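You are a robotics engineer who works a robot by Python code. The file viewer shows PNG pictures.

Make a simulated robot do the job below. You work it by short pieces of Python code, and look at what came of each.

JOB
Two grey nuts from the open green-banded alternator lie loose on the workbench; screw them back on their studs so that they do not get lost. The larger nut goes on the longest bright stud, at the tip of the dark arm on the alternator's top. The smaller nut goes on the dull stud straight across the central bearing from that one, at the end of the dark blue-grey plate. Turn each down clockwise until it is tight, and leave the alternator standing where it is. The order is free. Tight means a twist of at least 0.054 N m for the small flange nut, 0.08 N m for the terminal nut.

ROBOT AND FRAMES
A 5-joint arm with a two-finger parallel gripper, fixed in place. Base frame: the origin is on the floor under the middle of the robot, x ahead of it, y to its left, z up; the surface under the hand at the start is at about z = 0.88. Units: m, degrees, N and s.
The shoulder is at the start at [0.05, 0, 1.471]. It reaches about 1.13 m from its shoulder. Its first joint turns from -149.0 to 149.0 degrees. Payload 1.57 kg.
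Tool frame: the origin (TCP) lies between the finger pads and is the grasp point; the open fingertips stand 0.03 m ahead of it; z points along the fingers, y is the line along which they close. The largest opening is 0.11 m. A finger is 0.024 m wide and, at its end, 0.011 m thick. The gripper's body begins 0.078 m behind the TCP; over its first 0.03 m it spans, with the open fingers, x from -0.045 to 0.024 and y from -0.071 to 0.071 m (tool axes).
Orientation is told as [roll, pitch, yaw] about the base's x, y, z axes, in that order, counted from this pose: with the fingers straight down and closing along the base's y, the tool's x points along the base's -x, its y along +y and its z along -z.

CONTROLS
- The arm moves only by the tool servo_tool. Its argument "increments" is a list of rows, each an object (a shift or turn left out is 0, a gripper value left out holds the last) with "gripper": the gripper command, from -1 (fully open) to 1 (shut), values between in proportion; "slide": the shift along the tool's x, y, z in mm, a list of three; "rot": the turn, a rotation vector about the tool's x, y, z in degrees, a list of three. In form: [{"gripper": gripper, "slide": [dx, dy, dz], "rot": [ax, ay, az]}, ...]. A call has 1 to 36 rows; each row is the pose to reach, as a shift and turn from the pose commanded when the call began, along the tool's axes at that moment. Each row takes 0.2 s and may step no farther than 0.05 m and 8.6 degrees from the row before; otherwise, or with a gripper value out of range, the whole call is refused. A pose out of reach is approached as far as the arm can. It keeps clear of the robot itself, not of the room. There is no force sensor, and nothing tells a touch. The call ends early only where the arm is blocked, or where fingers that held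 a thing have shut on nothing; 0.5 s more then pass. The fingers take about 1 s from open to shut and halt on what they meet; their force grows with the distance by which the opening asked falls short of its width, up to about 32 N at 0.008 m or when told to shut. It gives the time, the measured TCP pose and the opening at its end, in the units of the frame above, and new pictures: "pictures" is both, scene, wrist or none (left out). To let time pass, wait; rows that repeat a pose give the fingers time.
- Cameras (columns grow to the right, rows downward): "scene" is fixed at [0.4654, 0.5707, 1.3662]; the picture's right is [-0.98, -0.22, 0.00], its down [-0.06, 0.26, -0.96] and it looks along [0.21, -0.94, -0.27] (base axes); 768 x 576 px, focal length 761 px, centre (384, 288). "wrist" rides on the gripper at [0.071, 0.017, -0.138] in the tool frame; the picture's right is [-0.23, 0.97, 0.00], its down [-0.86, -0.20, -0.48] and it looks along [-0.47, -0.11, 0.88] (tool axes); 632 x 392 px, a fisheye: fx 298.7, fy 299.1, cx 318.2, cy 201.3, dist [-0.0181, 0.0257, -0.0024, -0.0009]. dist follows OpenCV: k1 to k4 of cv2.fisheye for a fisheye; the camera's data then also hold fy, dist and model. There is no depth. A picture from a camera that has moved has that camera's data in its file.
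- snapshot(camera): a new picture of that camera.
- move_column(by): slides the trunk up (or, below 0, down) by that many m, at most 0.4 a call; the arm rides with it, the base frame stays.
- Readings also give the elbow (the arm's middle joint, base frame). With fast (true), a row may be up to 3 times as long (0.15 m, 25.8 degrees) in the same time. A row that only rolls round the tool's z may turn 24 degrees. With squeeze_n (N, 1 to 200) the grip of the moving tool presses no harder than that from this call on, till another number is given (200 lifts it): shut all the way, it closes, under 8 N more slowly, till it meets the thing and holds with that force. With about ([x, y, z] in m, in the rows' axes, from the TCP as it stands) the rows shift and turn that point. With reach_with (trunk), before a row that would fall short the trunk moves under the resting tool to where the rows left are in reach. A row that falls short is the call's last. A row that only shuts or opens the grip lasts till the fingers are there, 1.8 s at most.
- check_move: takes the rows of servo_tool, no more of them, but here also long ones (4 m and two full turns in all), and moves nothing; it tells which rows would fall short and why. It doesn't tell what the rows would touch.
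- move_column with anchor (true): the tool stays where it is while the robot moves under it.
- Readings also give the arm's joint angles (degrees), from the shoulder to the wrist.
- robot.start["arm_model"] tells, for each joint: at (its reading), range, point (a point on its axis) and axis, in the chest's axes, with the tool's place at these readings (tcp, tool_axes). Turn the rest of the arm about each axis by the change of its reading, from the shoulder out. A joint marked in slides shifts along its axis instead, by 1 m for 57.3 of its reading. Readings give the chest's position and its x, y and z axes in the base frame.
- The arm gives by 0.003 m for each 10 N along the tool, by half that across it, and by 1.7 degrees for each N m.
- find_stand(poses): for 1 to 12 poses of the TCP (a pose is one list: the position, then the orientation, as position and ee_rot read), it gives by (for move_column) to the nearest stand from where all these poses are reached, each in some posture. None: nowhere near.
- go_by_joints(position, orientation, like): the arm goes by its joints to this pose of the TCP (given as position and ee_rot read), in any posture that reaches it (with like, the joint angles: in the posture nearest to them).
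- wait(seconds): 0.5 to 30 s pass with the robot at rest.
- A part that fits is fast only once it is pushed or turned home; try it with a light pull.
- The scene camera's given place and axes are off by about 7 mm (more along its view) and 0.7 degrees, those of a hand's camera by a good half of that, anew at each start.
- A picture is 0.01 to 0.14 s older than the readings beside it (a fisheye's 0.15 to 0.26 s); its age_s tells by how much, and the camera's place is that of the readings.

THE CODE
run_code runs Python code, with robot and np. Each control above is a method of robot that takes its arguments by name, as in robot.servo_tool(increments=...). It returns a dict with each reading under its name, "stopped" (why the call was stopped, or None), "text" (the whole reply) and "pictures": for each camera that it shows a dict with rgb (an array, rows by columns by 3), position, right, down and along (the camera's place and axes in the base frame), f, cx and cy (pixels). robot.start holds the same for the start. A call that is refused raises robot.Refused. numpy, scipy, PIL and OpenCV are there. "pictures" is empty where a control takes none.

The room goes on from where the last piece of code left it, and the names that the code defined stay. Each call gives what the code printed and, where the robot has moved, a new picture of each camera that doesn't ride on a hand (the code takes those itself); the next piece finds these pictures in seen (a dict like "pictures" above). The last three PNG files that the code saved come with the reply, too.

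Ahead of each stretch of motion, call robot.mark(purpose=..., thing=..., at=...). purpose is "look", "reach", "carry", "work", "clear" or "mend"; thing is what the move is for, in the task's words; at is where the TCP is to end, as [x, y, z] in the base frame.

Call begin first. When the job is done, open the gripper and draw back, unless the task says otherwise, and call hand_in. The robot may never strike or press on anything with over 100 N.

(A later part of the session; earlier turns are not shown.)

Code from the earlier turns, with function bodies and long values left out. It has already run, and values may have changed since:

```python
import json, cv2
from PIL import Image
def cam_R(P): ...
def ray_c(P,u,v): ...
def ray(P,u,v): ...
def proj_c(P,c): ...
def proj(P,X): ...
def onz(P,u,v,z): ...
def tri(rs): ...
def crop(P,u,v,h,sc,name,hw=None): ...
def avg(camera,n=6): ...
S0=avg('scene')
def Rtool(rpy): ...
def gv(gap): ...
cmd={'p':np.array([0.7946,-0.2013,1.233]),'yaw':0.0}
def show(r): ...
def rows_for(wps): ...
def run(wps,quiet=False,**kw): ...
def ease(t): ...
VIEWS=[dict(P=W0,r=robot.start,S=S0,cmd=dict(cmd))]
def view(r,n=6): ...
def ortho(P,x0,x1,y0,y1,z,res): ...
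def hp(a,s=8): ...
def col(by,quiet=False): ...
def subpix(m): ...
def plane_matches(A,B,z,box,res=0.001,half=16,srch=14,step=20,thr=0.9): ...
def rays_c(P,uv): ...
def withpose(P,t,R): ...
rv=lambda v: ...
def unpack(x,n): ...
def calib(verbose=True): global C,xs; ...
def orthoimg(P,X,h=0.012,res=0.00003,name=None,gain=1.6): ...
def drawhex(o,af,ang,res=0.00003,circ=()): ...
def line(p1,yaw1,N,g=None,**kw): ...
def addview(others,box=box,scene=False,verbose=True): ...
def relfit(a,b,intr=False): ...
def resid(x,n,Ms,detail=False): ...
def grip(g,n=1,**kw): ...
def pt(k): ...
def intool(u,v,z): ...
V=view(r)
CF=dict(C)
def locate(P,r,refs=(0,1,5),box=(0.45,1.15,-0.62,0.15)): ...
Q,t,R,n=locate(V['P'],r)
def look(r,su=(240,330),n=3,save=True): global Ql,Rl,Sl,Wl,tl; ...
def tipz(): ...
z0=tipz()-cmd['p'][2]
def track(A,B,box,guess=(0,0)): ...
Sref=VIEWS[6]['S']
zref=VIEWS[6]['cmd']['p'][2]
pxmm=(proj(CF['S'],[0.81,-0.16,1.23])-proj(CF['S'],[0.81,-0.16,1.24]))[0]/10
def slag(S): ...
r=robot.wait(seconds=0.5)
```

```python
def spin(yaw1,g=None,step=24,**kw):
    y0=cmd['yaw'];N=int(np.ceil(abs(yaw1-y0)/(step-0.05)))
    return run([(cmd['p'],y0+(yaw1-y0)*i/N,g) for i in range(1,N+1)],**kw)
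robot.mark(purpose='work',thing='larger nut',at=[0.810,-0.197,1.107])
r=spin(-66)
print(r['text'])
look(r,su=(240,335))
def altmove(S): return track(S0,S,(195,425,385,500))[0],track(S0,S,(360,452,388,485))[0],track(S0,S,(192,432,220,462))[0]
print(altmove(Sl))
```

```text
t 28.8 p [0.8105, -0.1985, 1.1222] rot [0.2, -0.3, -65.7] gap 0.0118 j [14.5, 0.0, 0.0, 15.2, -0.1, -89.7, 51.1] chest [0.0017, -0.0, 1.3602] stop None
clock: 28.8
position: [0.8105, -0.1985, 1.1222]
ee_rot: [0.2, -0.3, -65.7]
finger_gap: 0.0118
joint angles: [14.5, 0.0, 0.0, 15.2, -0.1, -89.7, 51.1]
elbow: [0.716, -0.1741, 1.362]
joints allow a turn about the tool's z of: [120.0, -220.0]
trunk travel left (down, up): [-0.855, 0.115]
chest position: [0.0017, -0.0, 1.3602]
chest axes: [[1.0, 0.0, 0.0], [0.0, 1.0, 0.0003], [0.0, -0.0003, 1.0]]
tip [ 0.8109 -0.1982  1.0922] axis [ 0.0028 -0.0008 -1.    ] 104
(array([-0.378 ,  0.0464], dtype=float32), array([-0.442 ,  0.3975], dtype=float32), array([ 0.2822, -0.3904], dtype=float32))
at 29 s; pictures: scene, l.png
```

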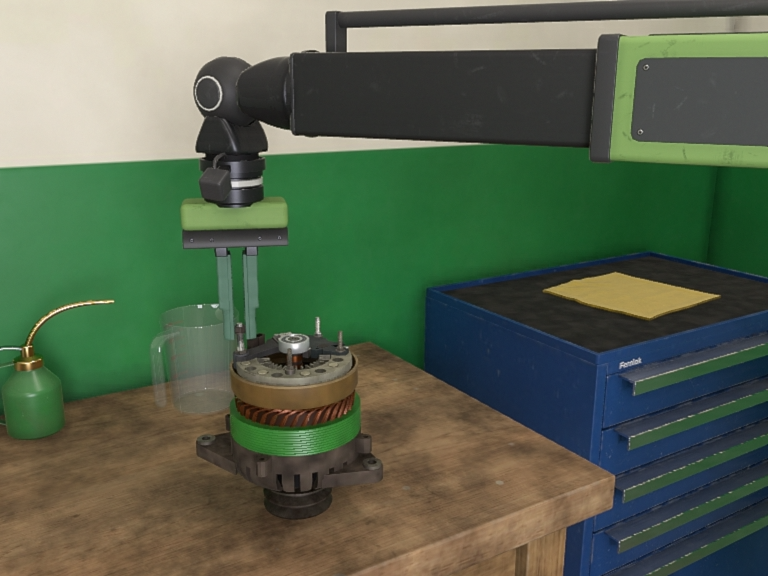

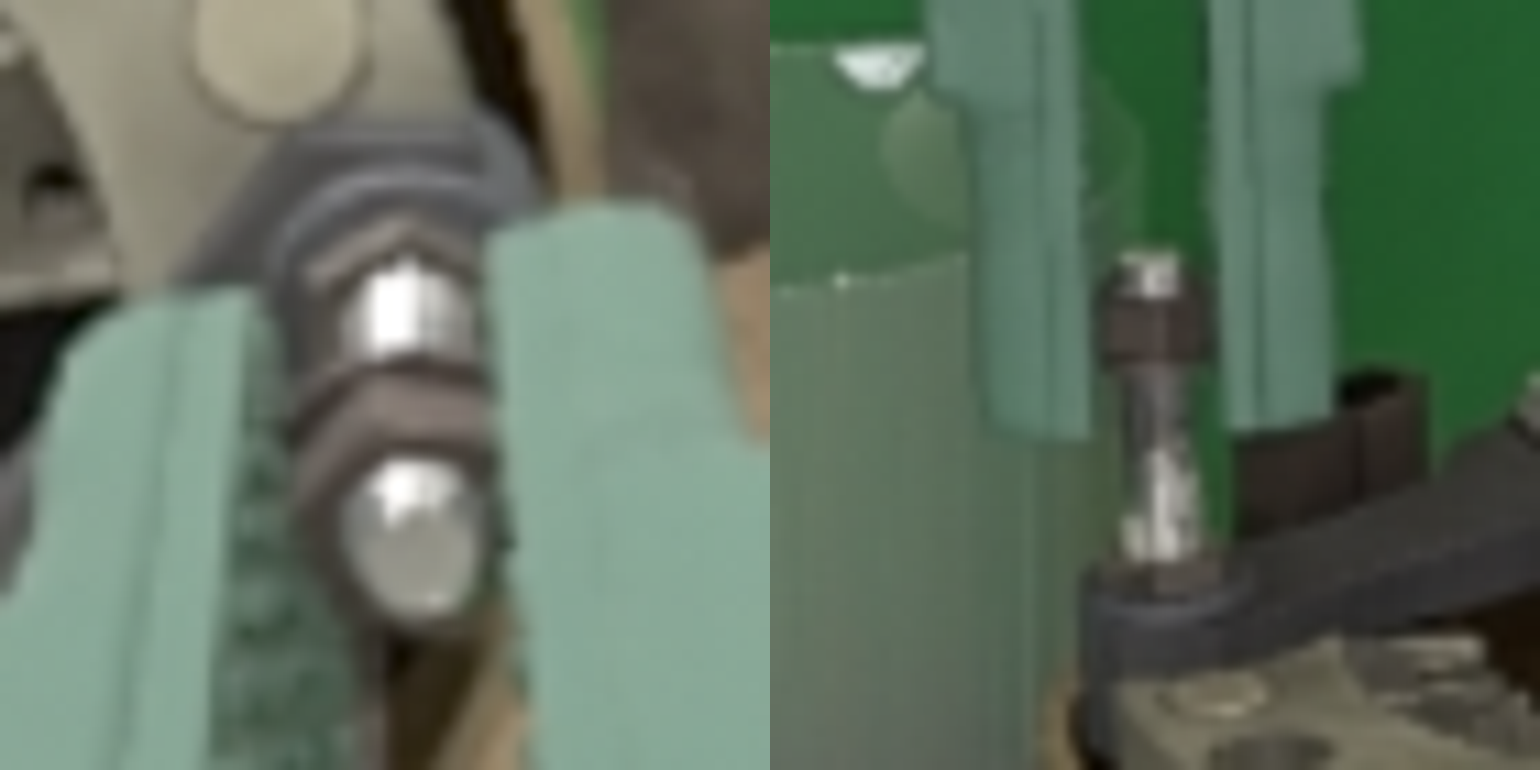

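```python
SN=[(-216,Sl)]
r=spin(-180);look(r,save=False);print(altmove(Sl))
r=grip(gv(0.019));look(r,save=False);print(altmove(Sl));Wa=Wl;Qa=Ql;Ta=(tl,Rl);Sa=Sl
r=spin(120);look(r,su=(240,335));print(altmove(Sl));Wb=Wl;Qb=Ql;Tb=(tl,Rl);SN.append((-330,Sl))
def gam(W): return np.clip(255*(W['fl']/255)**0.7,0,255).astype(np.uint8)
Image.fromarray(np.hstack([np.array(crop(gam(W),320,175,25,15,None)) for W in (Wa,Wb)])).save('w2.png')
```

```text
t 30.5 p [0.8103, -0.1989, 1.1219] rot [0.1, -0.1, -180.0] gap 0.0122 j [14.6, 0.0, 0.0, 15.2, 0.0, -90.0, 165.3] chest [0.0022, -0.0001, 1.3602] stop None
tip [ 0.8104 -0.1984  1.0923] axis [-0.0068  0.0035 -1.    ] 356
(array([-1.028,  0.084], dtype=float32), array([-1.0589,  1.0509], dtype=float32), array([ 0.9803, -1.1347], dtype=float32))
t 31.3 p [0.8107, -0.1977, 1.1219] rot [-0.1, 0.1, 180.0] gap 0.0211 j [14.5, 0.0, 0.0, 15.2, 0.1, -89.9, 165.5] chest [0.0016, 0.0004, 1.3603] stop None
tip [ 0.8102 -0.1974  1.0926] axis [ 0.0002  0.004  -1.    ] 359
(array([-1.0277,  0.0624], dtype=float32), array([-1.1051,  1.0128], dtype=float32), array([ 0.9813, -1.1431], dtype=float32))
t 34.5 p [0.8111, -0.1969, 1.1225] rot [0.1, 0.1, 120.1] gap 0.0182 j [14.4, 0.0, 0.0, 15.3, -0.1, -90.0, -134.5] chest [0.0017, 0.0003, 1.3602] stop None
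tip [ 0.8098 -0.1964  1.0927] axis [-0.0037  0.0059 -1.    ] 158
(array([-1.021 ,  0.0715], dtype=float32), array([-1.1181,  1.0287], dtype=float32), array([ 0.9987, -1.1161], dtype=float32))
at 35 s; pictures: scene, l.png, w2.png
```

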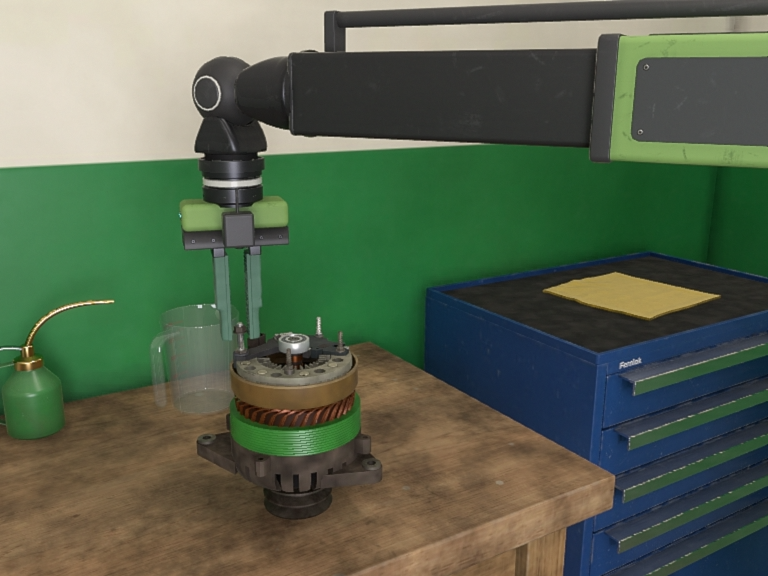

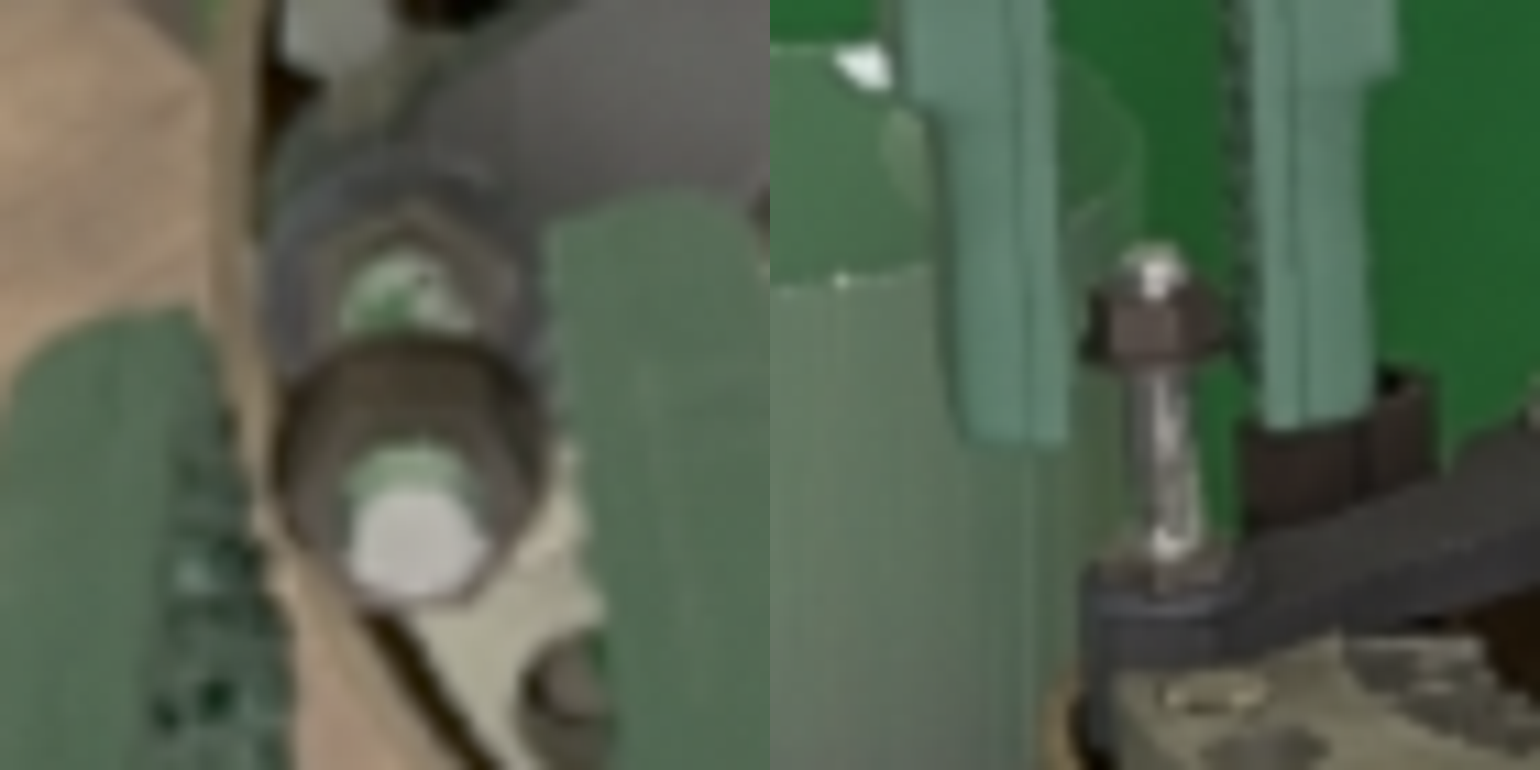

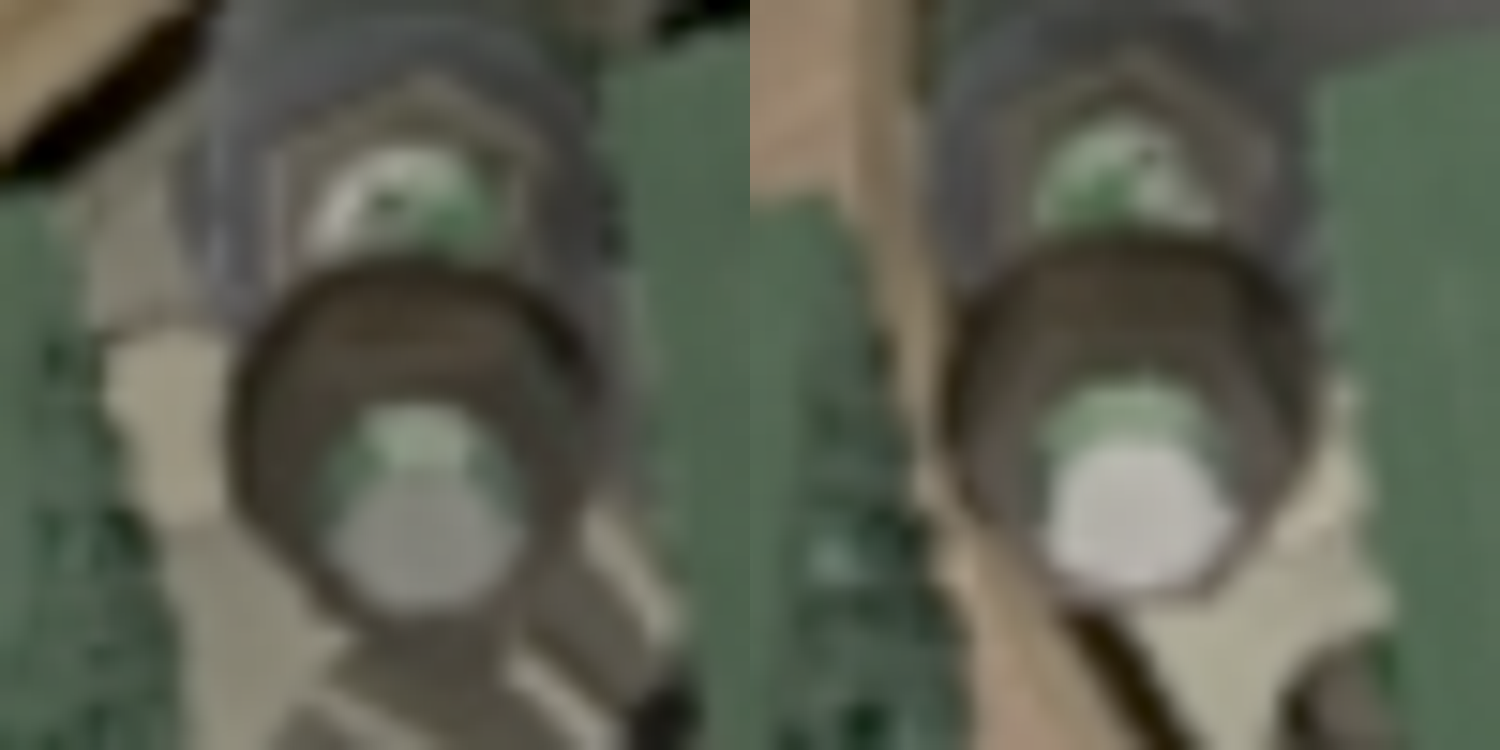

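```python
Sm=np.mean([VIEWS[i]['S']['fl'] for i in range(5)],0)
def cr(a,u,v,h,hw,sc,g=0.8,interp=cv2.INTER_CUBIC):
    a=a['fl'] if isinstance(a,dict) else a
    c=255*(np.clip(a[v-h:v+h,u-hw:u+hw],0,255)/255)**g
    return np.clip(cv2.resize(c.astype(np.float32),None,fx=sc,fy=sc,interpolation=interp),0,255).astype(np.uint8)
Snow=avg('scene',10)
Image.fromarray(np.hstack([cr(s,240,338,22,10,20) for s in (Sm,SN[0][1],Snow)]+[cr(Sm,340,338,22,10,20)])).save('a.png')
Image.fromarray(np.hstack([cr(VIEWS[5]['P'],319,152,20,14,22),cr(VIEWS[6]['P'],319,160,20,14,22)])).save('b.png')
print(np.round(Sm[319:356,234:246,0]).astype(int))
```

```text
[[ 67  61  59  59  52  39  34  34  33  33  33  34]
 [ 63  60  59  59  53  39  34  34  34  34  33  33]
 [ 64  60  59  56  52  44  40  35  35  34  34  34]
 [ 64  60  59  72  78  85  82  67  50  37  35  34]
 [ 64  60  79 134 153 153 153 147 110  52  35  34]
 [ 64  66 111 161 170 196 196 179 157  70  35  34]
 [ 64  71 122 150 167 225 229 192 167  74  35  35]
 [ 65  82 157 165 168 230 231 173 157  72  35  35]
 [ 65  82 154 161 166 229 230 180 151  68  35  35]
 [ 66  70 126 165 168 224 227 186 154  71  36  35]
 [ 66  66 112 170 162 195 219 181 147  78  40  35]
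 [ 66  66 114 174 146 181 200 172 137  81  42  35]
 [ 66  66 110 164 128 171 194 164 131  80  42  36]
 [ 67  65  98 145 112 126 190 159 130  80  42  36]
 [ 67  66 101 153 141 120 178 152 131  81  42  36]
 [ 67  68 104 146 137  91 120 146 138  93  46  36]
 [ 68  67  94 139 129  98 110 158 145 121  58  36]
 [ 68  68  91 134 133 155 138 162 149 131  61  37]
 [ 68  68  93 135 136 169 203 179 146 129  62  39]
 [ 69  70  88 119 132 154 193 177 141 114  57  44]
 [ 70  68  77 119 136 156 199 177 138 119  61  46]
 [ 70  68  76 118 134 159 222 184 151 120  60  47]
 [ 71  68  77 121 134 160 227 184 166 133  65  47]
 [ 71  68  80 126 136 160 226 182 166 114  55  46]
 [ 71  68  79 122 135 160 225 188 161 114  57  46]
 [ 71  68  78 122 136 159 227 202 152 117  60  45]
 [ 71  68  79 126 137 158 229 226 158 122  61  44]
 [ 72  68  85 144 143 159 226 228 172 141  67  43]
 [ 72  68  87 151 140 158 224 225 176 148  72  45]
 [ 72  71  90 164 165 162 224 224 157 147  89  62]
 [ 75  81  89 162 174 168 231 232 165 149 100  80]
 [ 77  86  84 135 168 166 204 209 169 136  88  82]
 [ 74  84  85  90  97  88 117 120 105 102  96  96]
 [ 69  74  73  69  64  60  93  87  84  87  89  89]
 [ 70  70  69  67  62  62  90  88  87  88  86  79]
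 [ 75  73  67  62  62  62  73  73  70  74  84  83]
 [ 63  72  74  79  84  86  90  92  91  84  81  75]]
at 35 s; pictures: a.png, b.png
```

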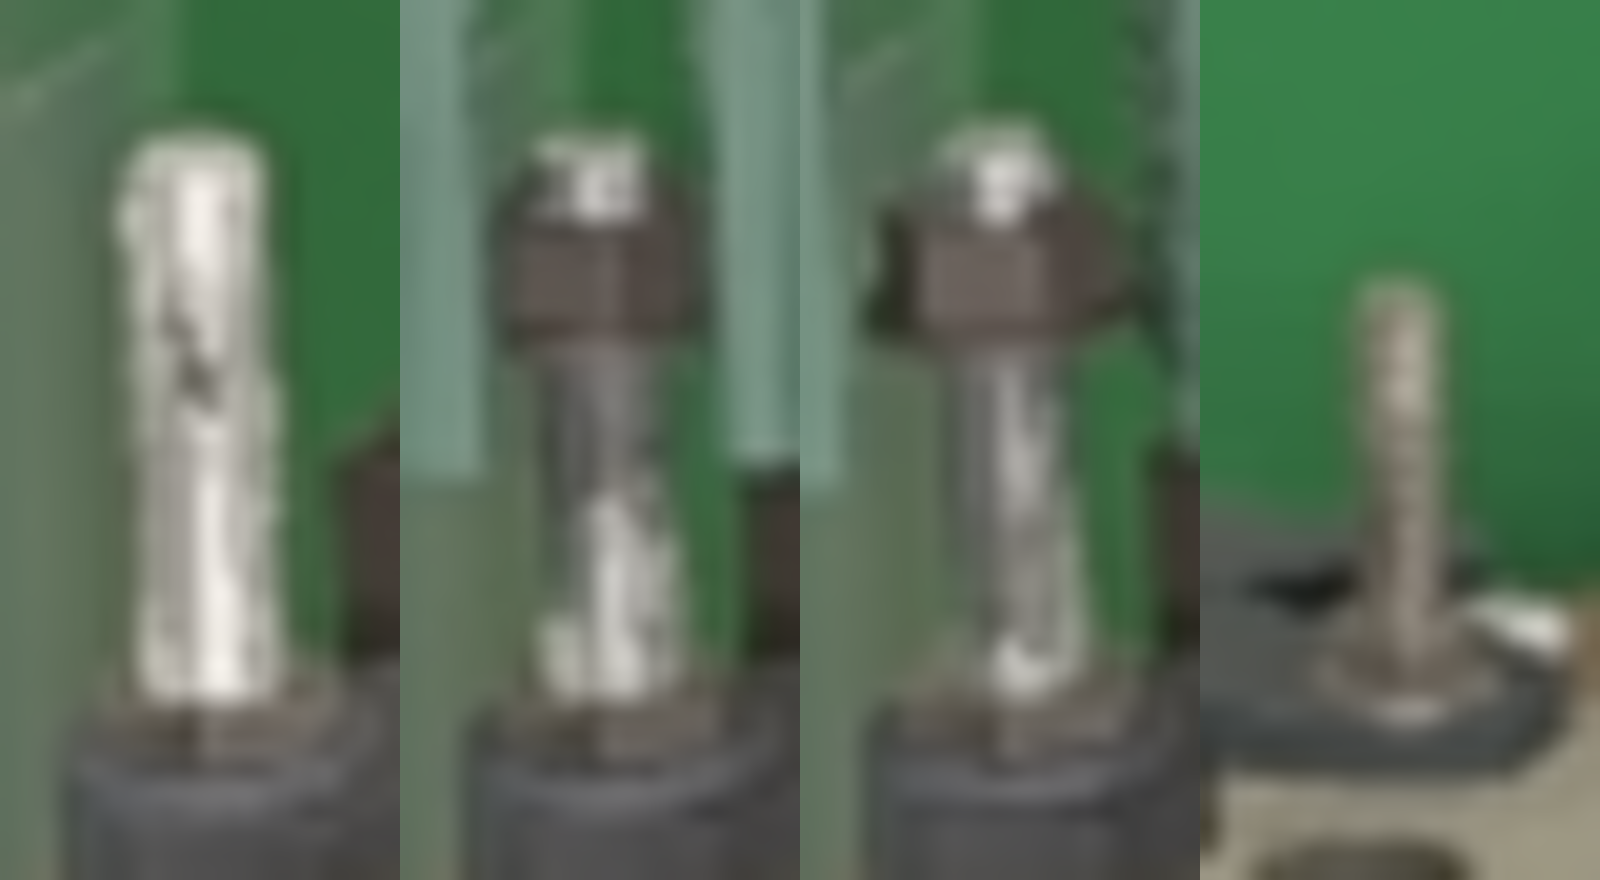

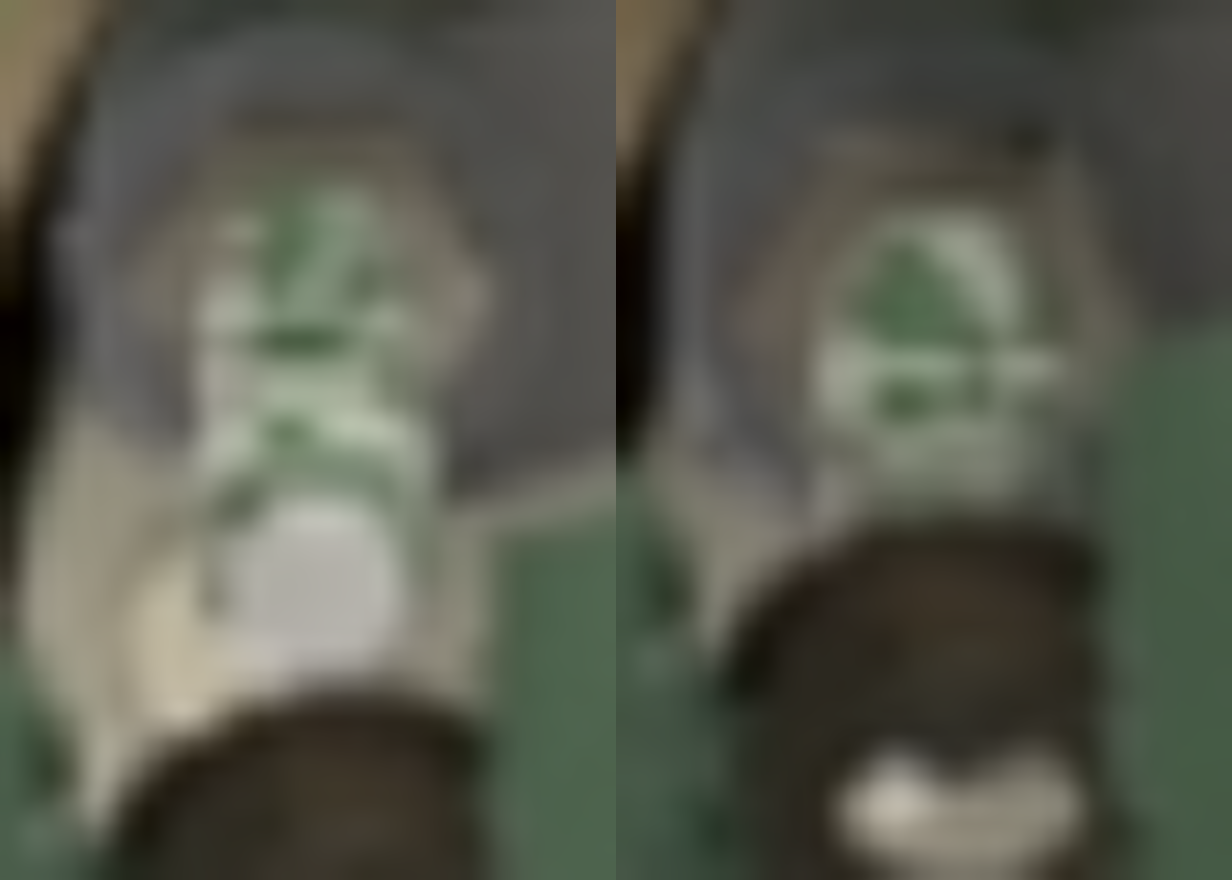

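```python
Xa=onz(Qa,322.8,185.5,1.1068);Xb=onz(Qb,319.8,183.8,1.1068);print(Xa,Xb,cmd)
ims=[]
for Q,X in((Qa,Xa),(Qb,Xb)):
    o=orthoimg(Q,np.r_[X[:2],1.1040],gain=3.5);ims.append(drawhex(o,0.012,138+90,circ=[0.008]))
Image.fromarray(np.hstack(ims)).save('o.png')
```

```text
[ 0.8102 -0.1987  1.1068] [ 0.8107 -0.1977  1.1068] {'p': array([ 0.8116, -0.1968,  1.1219]), 'yaw': 120.0}
at 35 s; pictures: o.png
```

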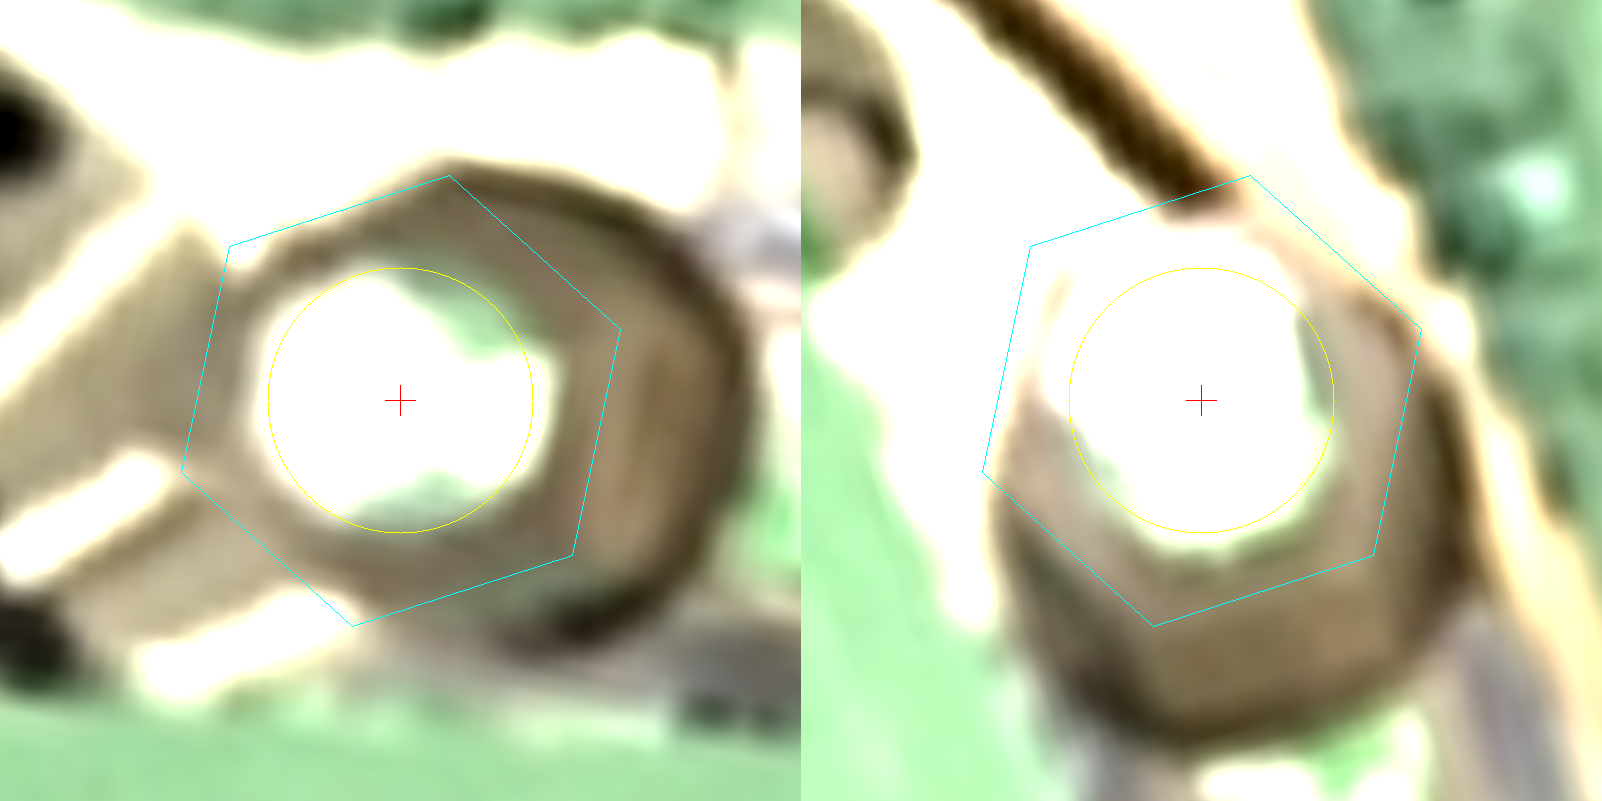

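```python
robot.mark(purpose='work',thing='larger nut',at=[0.8104,-0.198,1.129])
r=line(cmd['p']+[0.0004,-0.0013,0],138,4)
r=col(0.0062)
r=grip(1,squeeze_n=7)
look(r,su=(240,335));Image.open('l.png').save('l0.png')
r=spin(54)
look(r,su=(240,335));print(altmove(Sl))
```

```text
t 35.8 p [0.8123, -0.1982, 1.1224] rot [0.0, 0.0, 138.0] gap 0.0182 j [14.6, 0.0, 0.0, 15.3, -0.1, -90.0, -152.6] chest [0.0017, 0.0003, 1.3602] stop None
t 36.5 p [0.8122, -0.1977, 1.1282] rot [0.0, 0.0, 138.0] gap 0.0182 j [14.6, 0.0, 0.0, 15.3, -0.1, -90.0, -152.6] chest [0.0001, 0.0006, 1.3661] stop None
t 37.8 p [0.8121, -0.1975, 1.1281] rot [-0.1, 0.0, 137.9] gap 0.0118 j [14.6, 0.0, 0.0, 15.3, 0.0, -90.0, -152.5] chest [0.0001, 0.0007, 1.366] stop None
tip [ 0.8104 -0.1979  1.0984] axis [-0.0005  0.0016 -1.    ] 320
t 39.2 p [0.8136, -0.1989, 1.1281] rot [0.0, -0.3, 53.8] gap 0.0131 j [14.6, 0.0, 0.0, 15.3, 0.3, -89.8, -68.4] chest [0.0002, 0.0009, 1.3662] stop None
tip [ 0.814  -0.1967  1.0988] axis [-0.001  0.003 -1.   ] 104
(array([-2.2892,  0.2357], dtype=float32), array([-2.1588,  2.0786], dtype=float32), array([ 2.0512, -2.3278], dtype=float32))
at 39 s; pictures: scene, l0.png, l.png
```

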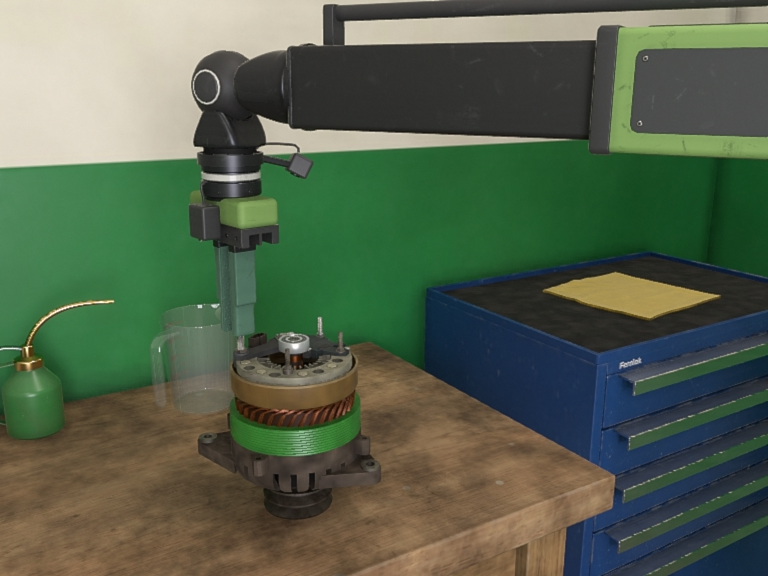

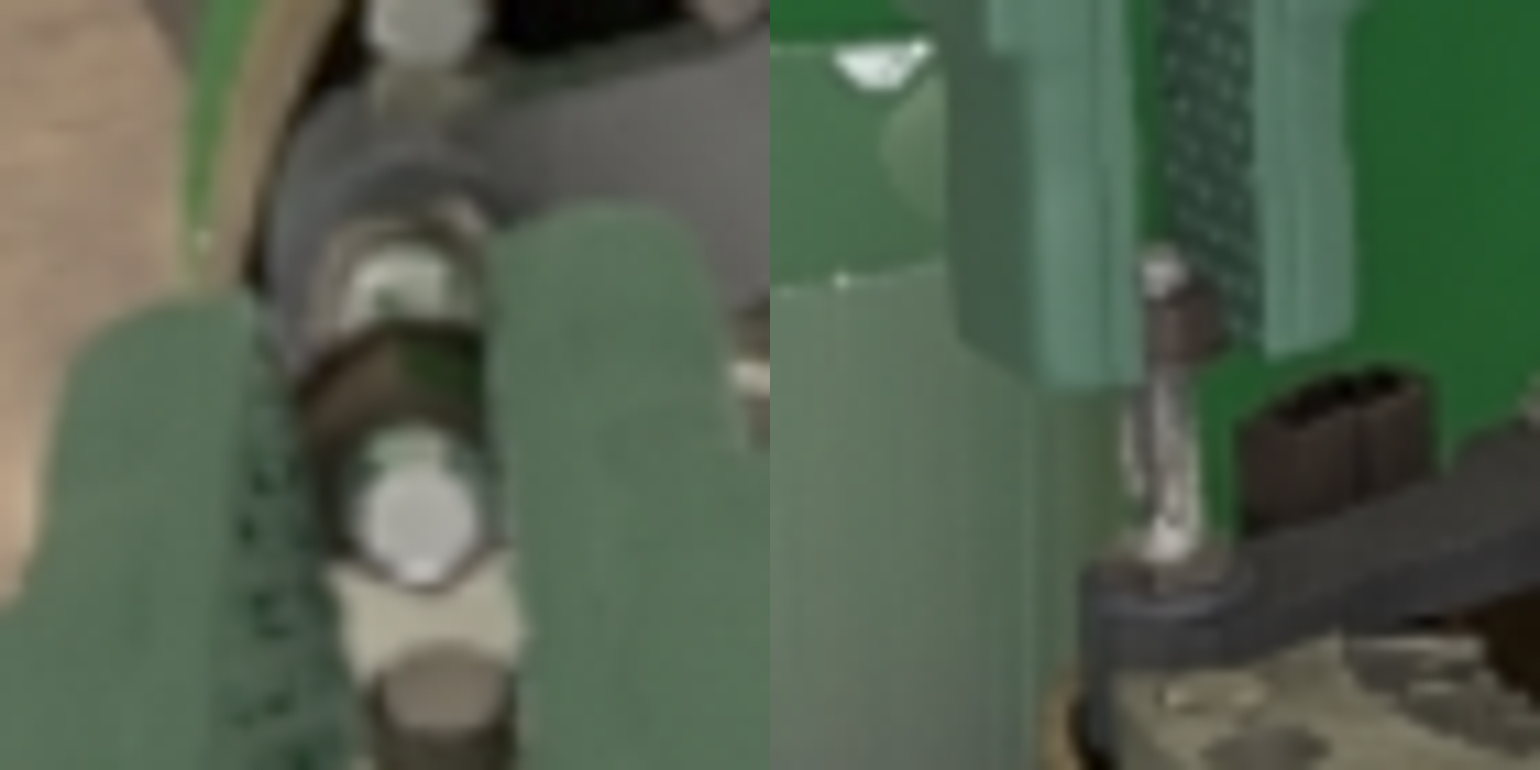

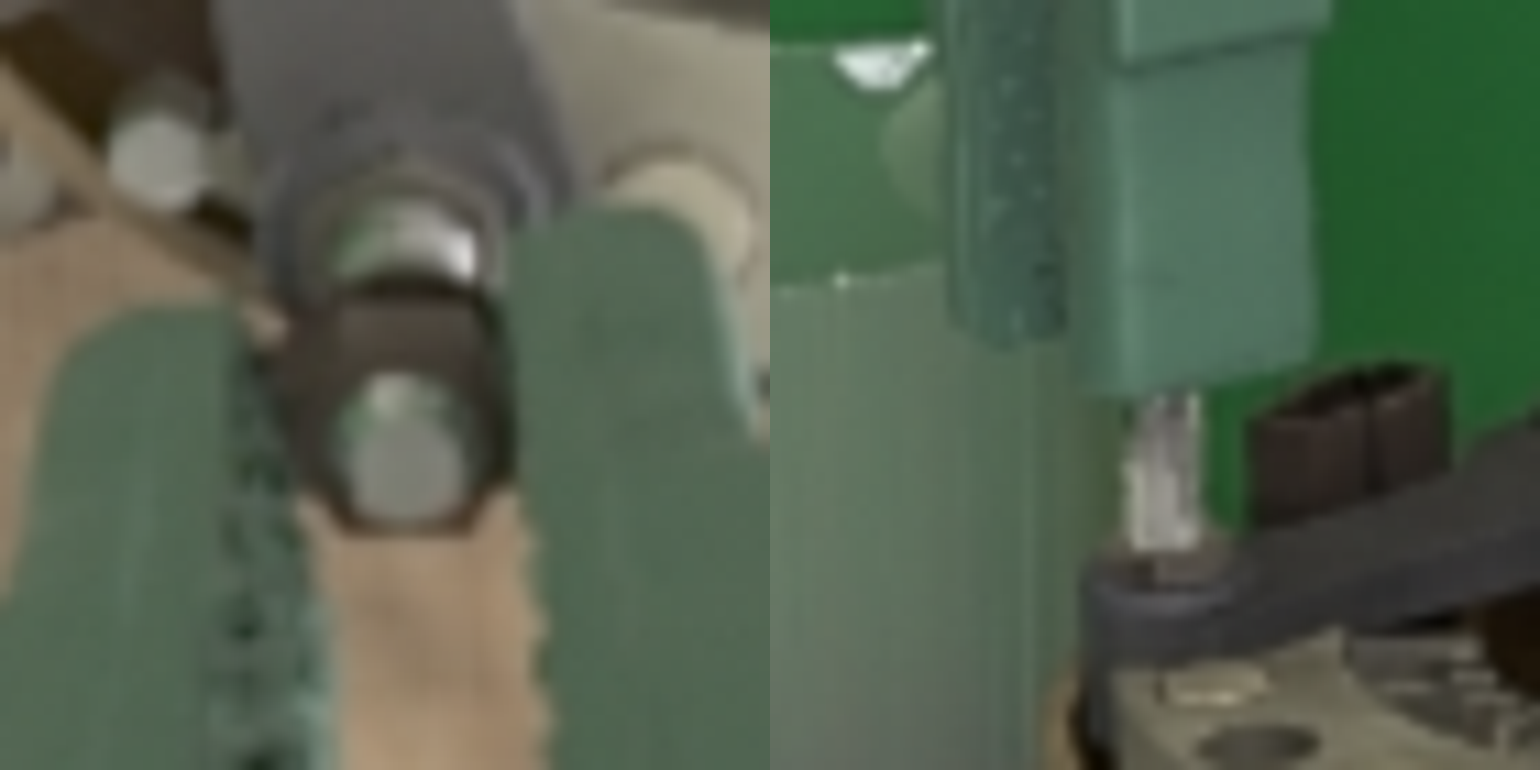

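```python
robot.mark(purpose='clear',thing='larger nut',at=[0.811,-0.198,1.16])
r=grip(gv(0.022),squeeze_n=20)
r=col(0.03)
Sx=avg('scene',6);print(altmove(Sx))
Image.fromarray(np.hstack([cr(s,240,338,22,12,18) for s in (Snow,Sx)])).save('a.png')
XB=onz(CF[0],430.2,126.5,0.882);print(XB)
ims=[orthoimg(CF[i],XB,h=0.012,res=0.00005) for i in (0,5,6)]
Image.fromarray(np.hstack(ims)).save('o.png')
print('brush end',onz(CF[5],151,165,0.885))
```

```text
t 40.2 p [0.8116, -0.1972, 1.1277] rot [0.1, -0.1, 53.9] gap 0.0222 j [14.6, 0.0, 0.0, 15.3, 0.2, -90.1, -68.6] chest [-0.0, -0.0012, 1.3661] stop None
t 41.2 p [0.8114, -0.198, 1.1583] rot [0.2, -0.1, 54.0] gap 0.0222 j [14.6, 0.0, 0.0, 15.3, 0.1, -90.1, -68.6] chest [-0.0009, -0.001, 1.3963] stop None
(array([-2.2735,  0.2495], dtype=float32), array([-2.2068,  2.0309], dtype=float32), array([ 2.0365, -2.3119], dtype=float32))
[ 0.8795 -0.0182  0.882 ]
brush end [0.9405 0.0715 0.885 ]
at 41 s; pictures: scene, a.png, o.png
```

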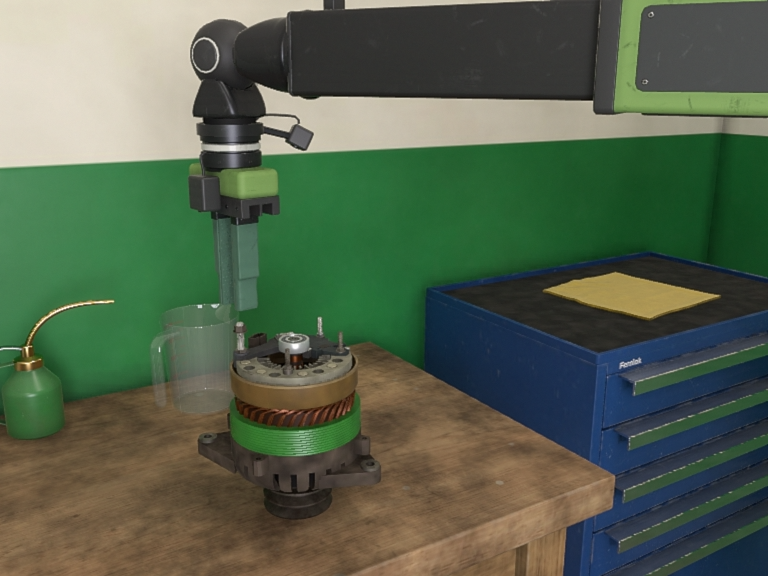

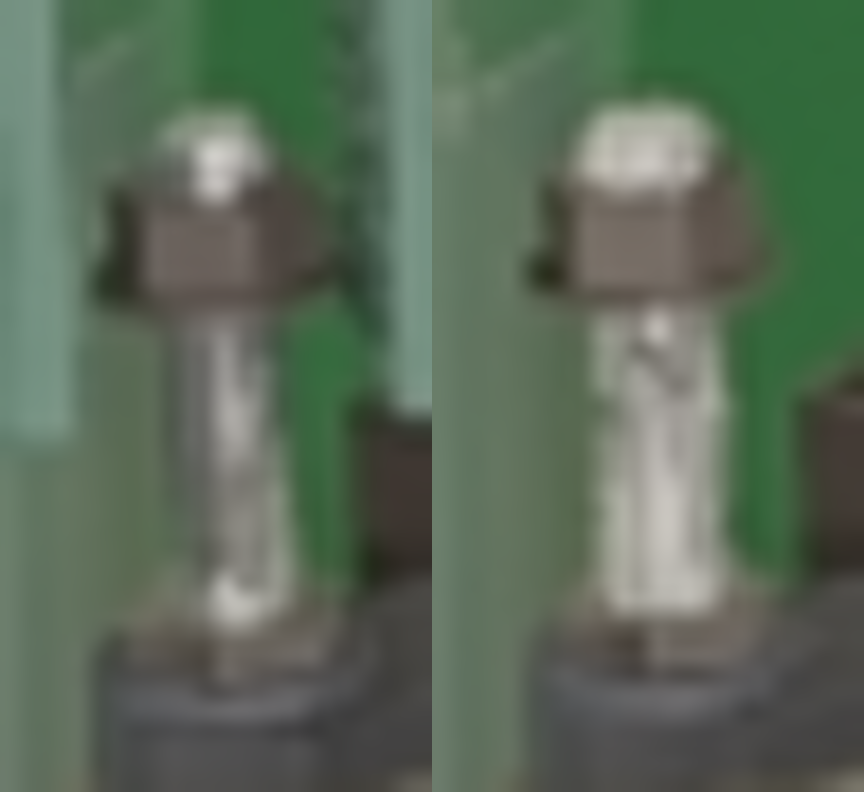

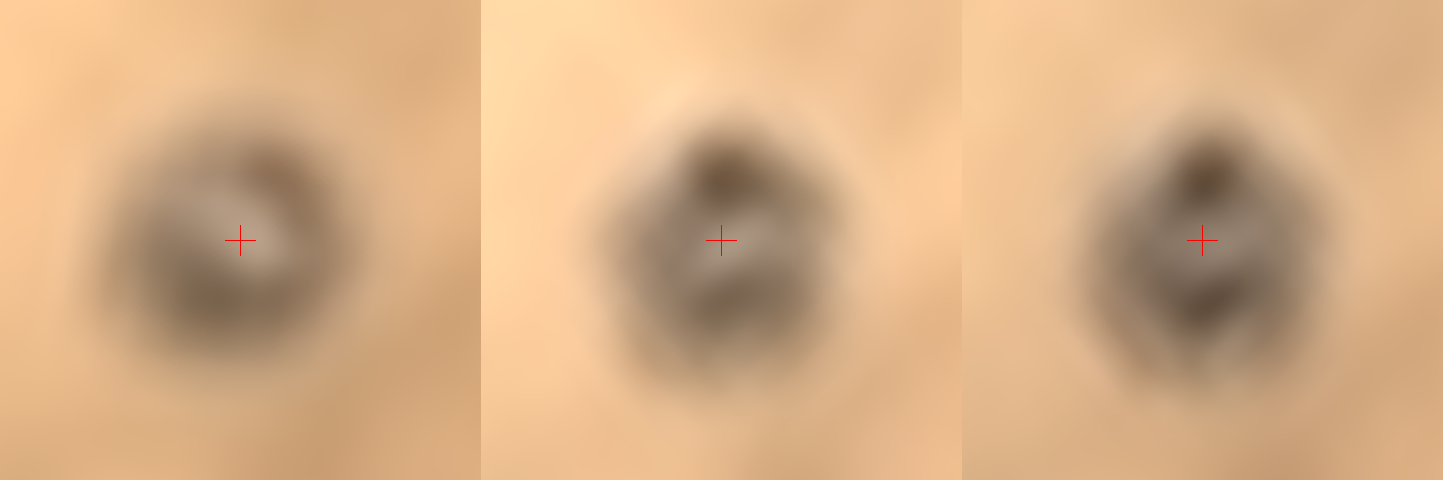

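```python
robot.mark(purpose='reach',thing='smaller nut',at=[0.879,-0.0185,0.911])
r=line([0.879+0.0012,-0.0185],120,10,g=gv(0.02))
r=col(0.930-cmd['p'][2])
r=robot.wait(seconds=0.5);show(r)
V=view(r);W7=V['P']
Q7,t7,R7,n=locate(W7,r,refs=(0,5,6));print(t7+R7@[0,0,0.03],R7[:,2],n)
XB=np.array([0.879,-0.0185,0.885])
orthoimg(Q7,XB,name='o.png',gain=1.8)
Image.fromarray(W7['rgb']).resize((1264,784),Image.LANCZOS).save('w.png')
```

```text
Traceback (most recent call last):
  File "code29", line 3, in <module>
    r=line([0.879+0.0012,-0.0185],120,10,g=gv(0.02))
  File "code11", line 4, in line
    return run([(p0+(p1-p0)*ease(i/N),y0+(yaw1-y0)*ease(i/N),g) for i in range(1,N+1)],**kw)
  File "code5", line 17, in run
    r=robot.servo_tool(increments=rows_for(wps),**kw)
Refused: row 4 steps farther than a row can; nothing moved
at 41 s; pictures: scene
```

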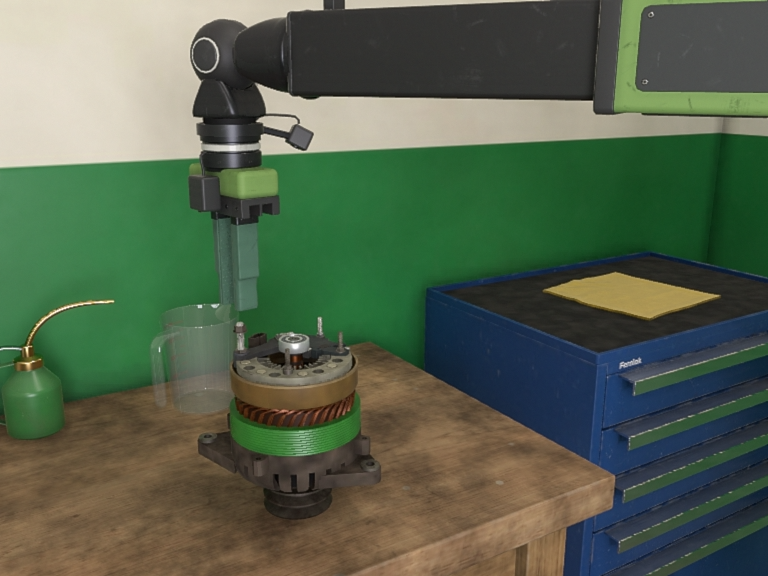

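```python
robot.mark(purpose='reach',thing='smaller nut',at=[0.879,-0.0185,0.911])
r=line([0.879+0.0012,-0.0185],120,12,g=gv(0.019))
assert abs(r['position'][1]+0.0185)<0.005
r=col(0.930-cmd['p'][2])
r=robot.wait(seconds=0.5);show(r)
V=view(r);W7=V['P']
Q7,t7,R7,n=locate(W7,r,refs=(0,5,6));print(t7+R7@[0,0,0.03],R7[:,2],n)
XB=np.array([0.879,-0.0185,0.885])
orthoimg(Q7,XB,name='o.png',gain=1.8)
Image.fromarray(W7['rgb']).resize((1264,784),Image.LANCZOS).save('w.png')
```

```text
t 43.9 p [0.8791, -0.0174, 1.1584] rot [0.1, 0.3, 120.1] gap 0.0192 j [1.2, 0.0, 0.0, 17.8, -0.2, -90.0, -121.2] chest [-0.0009, -0.001, 1.3961] stop None
t 47.0 p [0.8806, -0.0178, 0.9295] rot [0.0, 0.3, 120.0] gap 0.0192 j [1.2, 0.0, 0.0, 17.7, -0.1, -89.9, -121.2] chest [-0.0009, -0.0005, 1.168] stop None
t 47.5 p [0.8806, -0.0178, 0.9296] rot [0.0, 0.3, 120.0] gap 0.0192 j [1.2, 0.0, 0.0, 17.7, -0.1, -89.9, -121.2] chest [-0.0008, -0.0005, 1.1681] stop None
[ 0.8783 -0.0171  0.9009] [ 0.002  -0.0009 -1.    ] 110
at 47 s; pictures: scene, o.png, w.png
```

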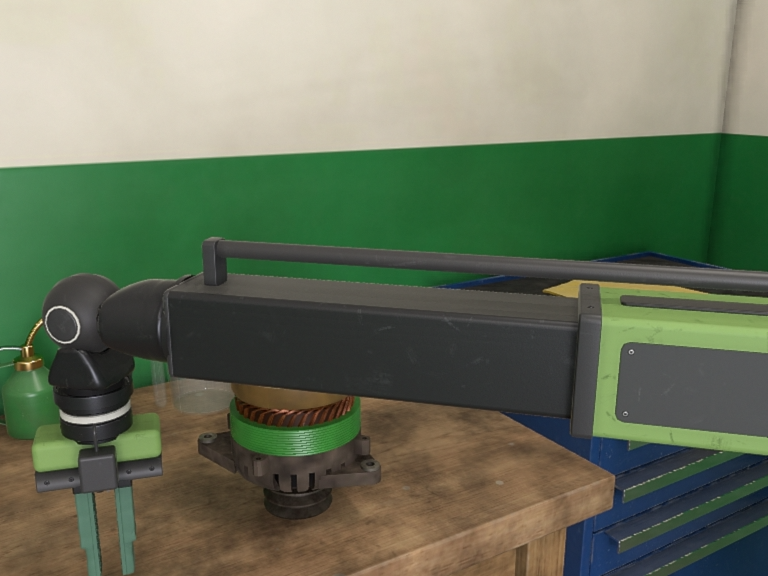

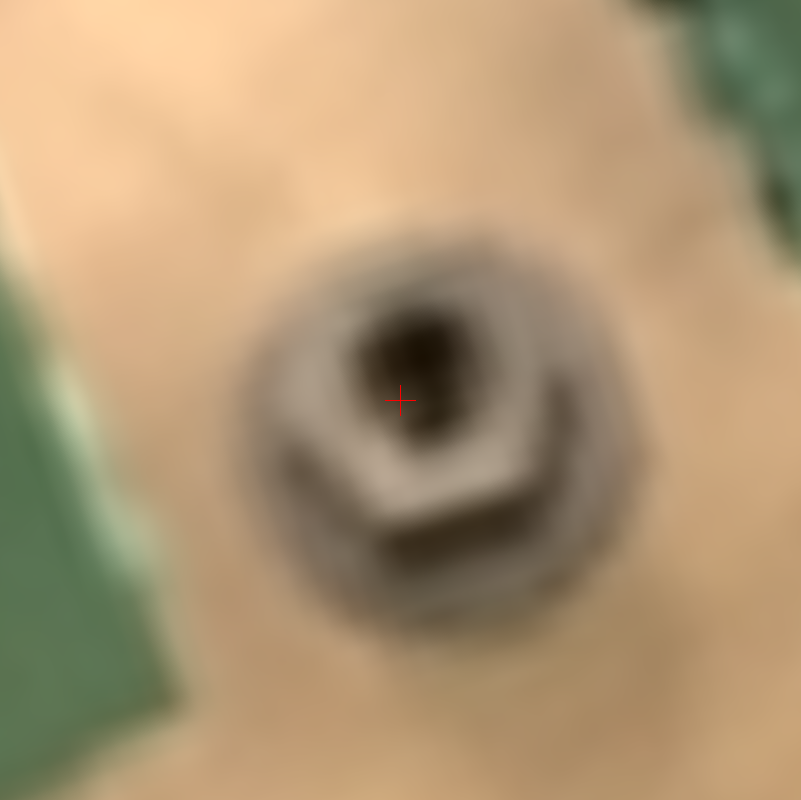

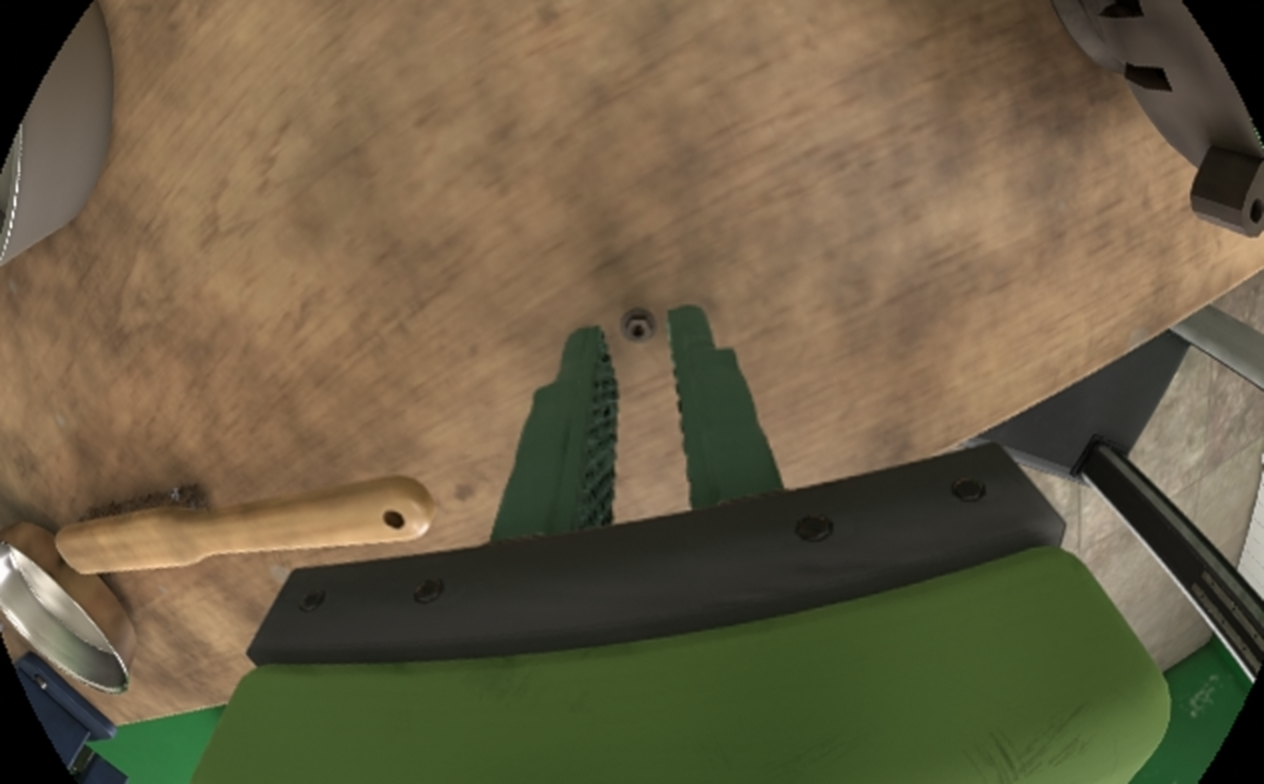

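```python
r=line(cmd['p']+[0.0012,-0.0008,0],141,4)
r=col(-0.0190)
r=robot.wait(seconds=0.5)
W8=avg('wrist');Q8,t8,R8,n=locate(W8,r,refs=(0,5,6));print(t8+R8@[0,0,0.03],R8[:,2],n)
XB=np.array([0.8795,-0.0179,0.8853])
o=orthoimg(Q8,XB,gain=2);Image.fromarray(drawhex(o,0.008,51,circ=[0.0042])).save('o.png')
```

```text
t 48.7 p [0.8806, -0.0186, 0.9312] rot [0.1, 0.1, 141.2] gap 0.0192 j [1.2, 0.0, 0.0, 17.8, -0.1, -89.9, -142.4] chest [-0.0008, -0.0005, 1.1681] stop None
t 49.6 p [0.8807, -0.0185, 0.912] rot [0.0, 0.1, 141.1] gap 0.0192 j [1.2, 0.0, 0.0, 17.8, -0.1, -89.9, -142.4] chest [-0.0003, -0.0, 1.1494] stop None
[ 0.8792 -0.0176  0.8824] [ 0.0026 -0.0017 -1.    ] 67
at 50 s; pictures: scene, o.png
```

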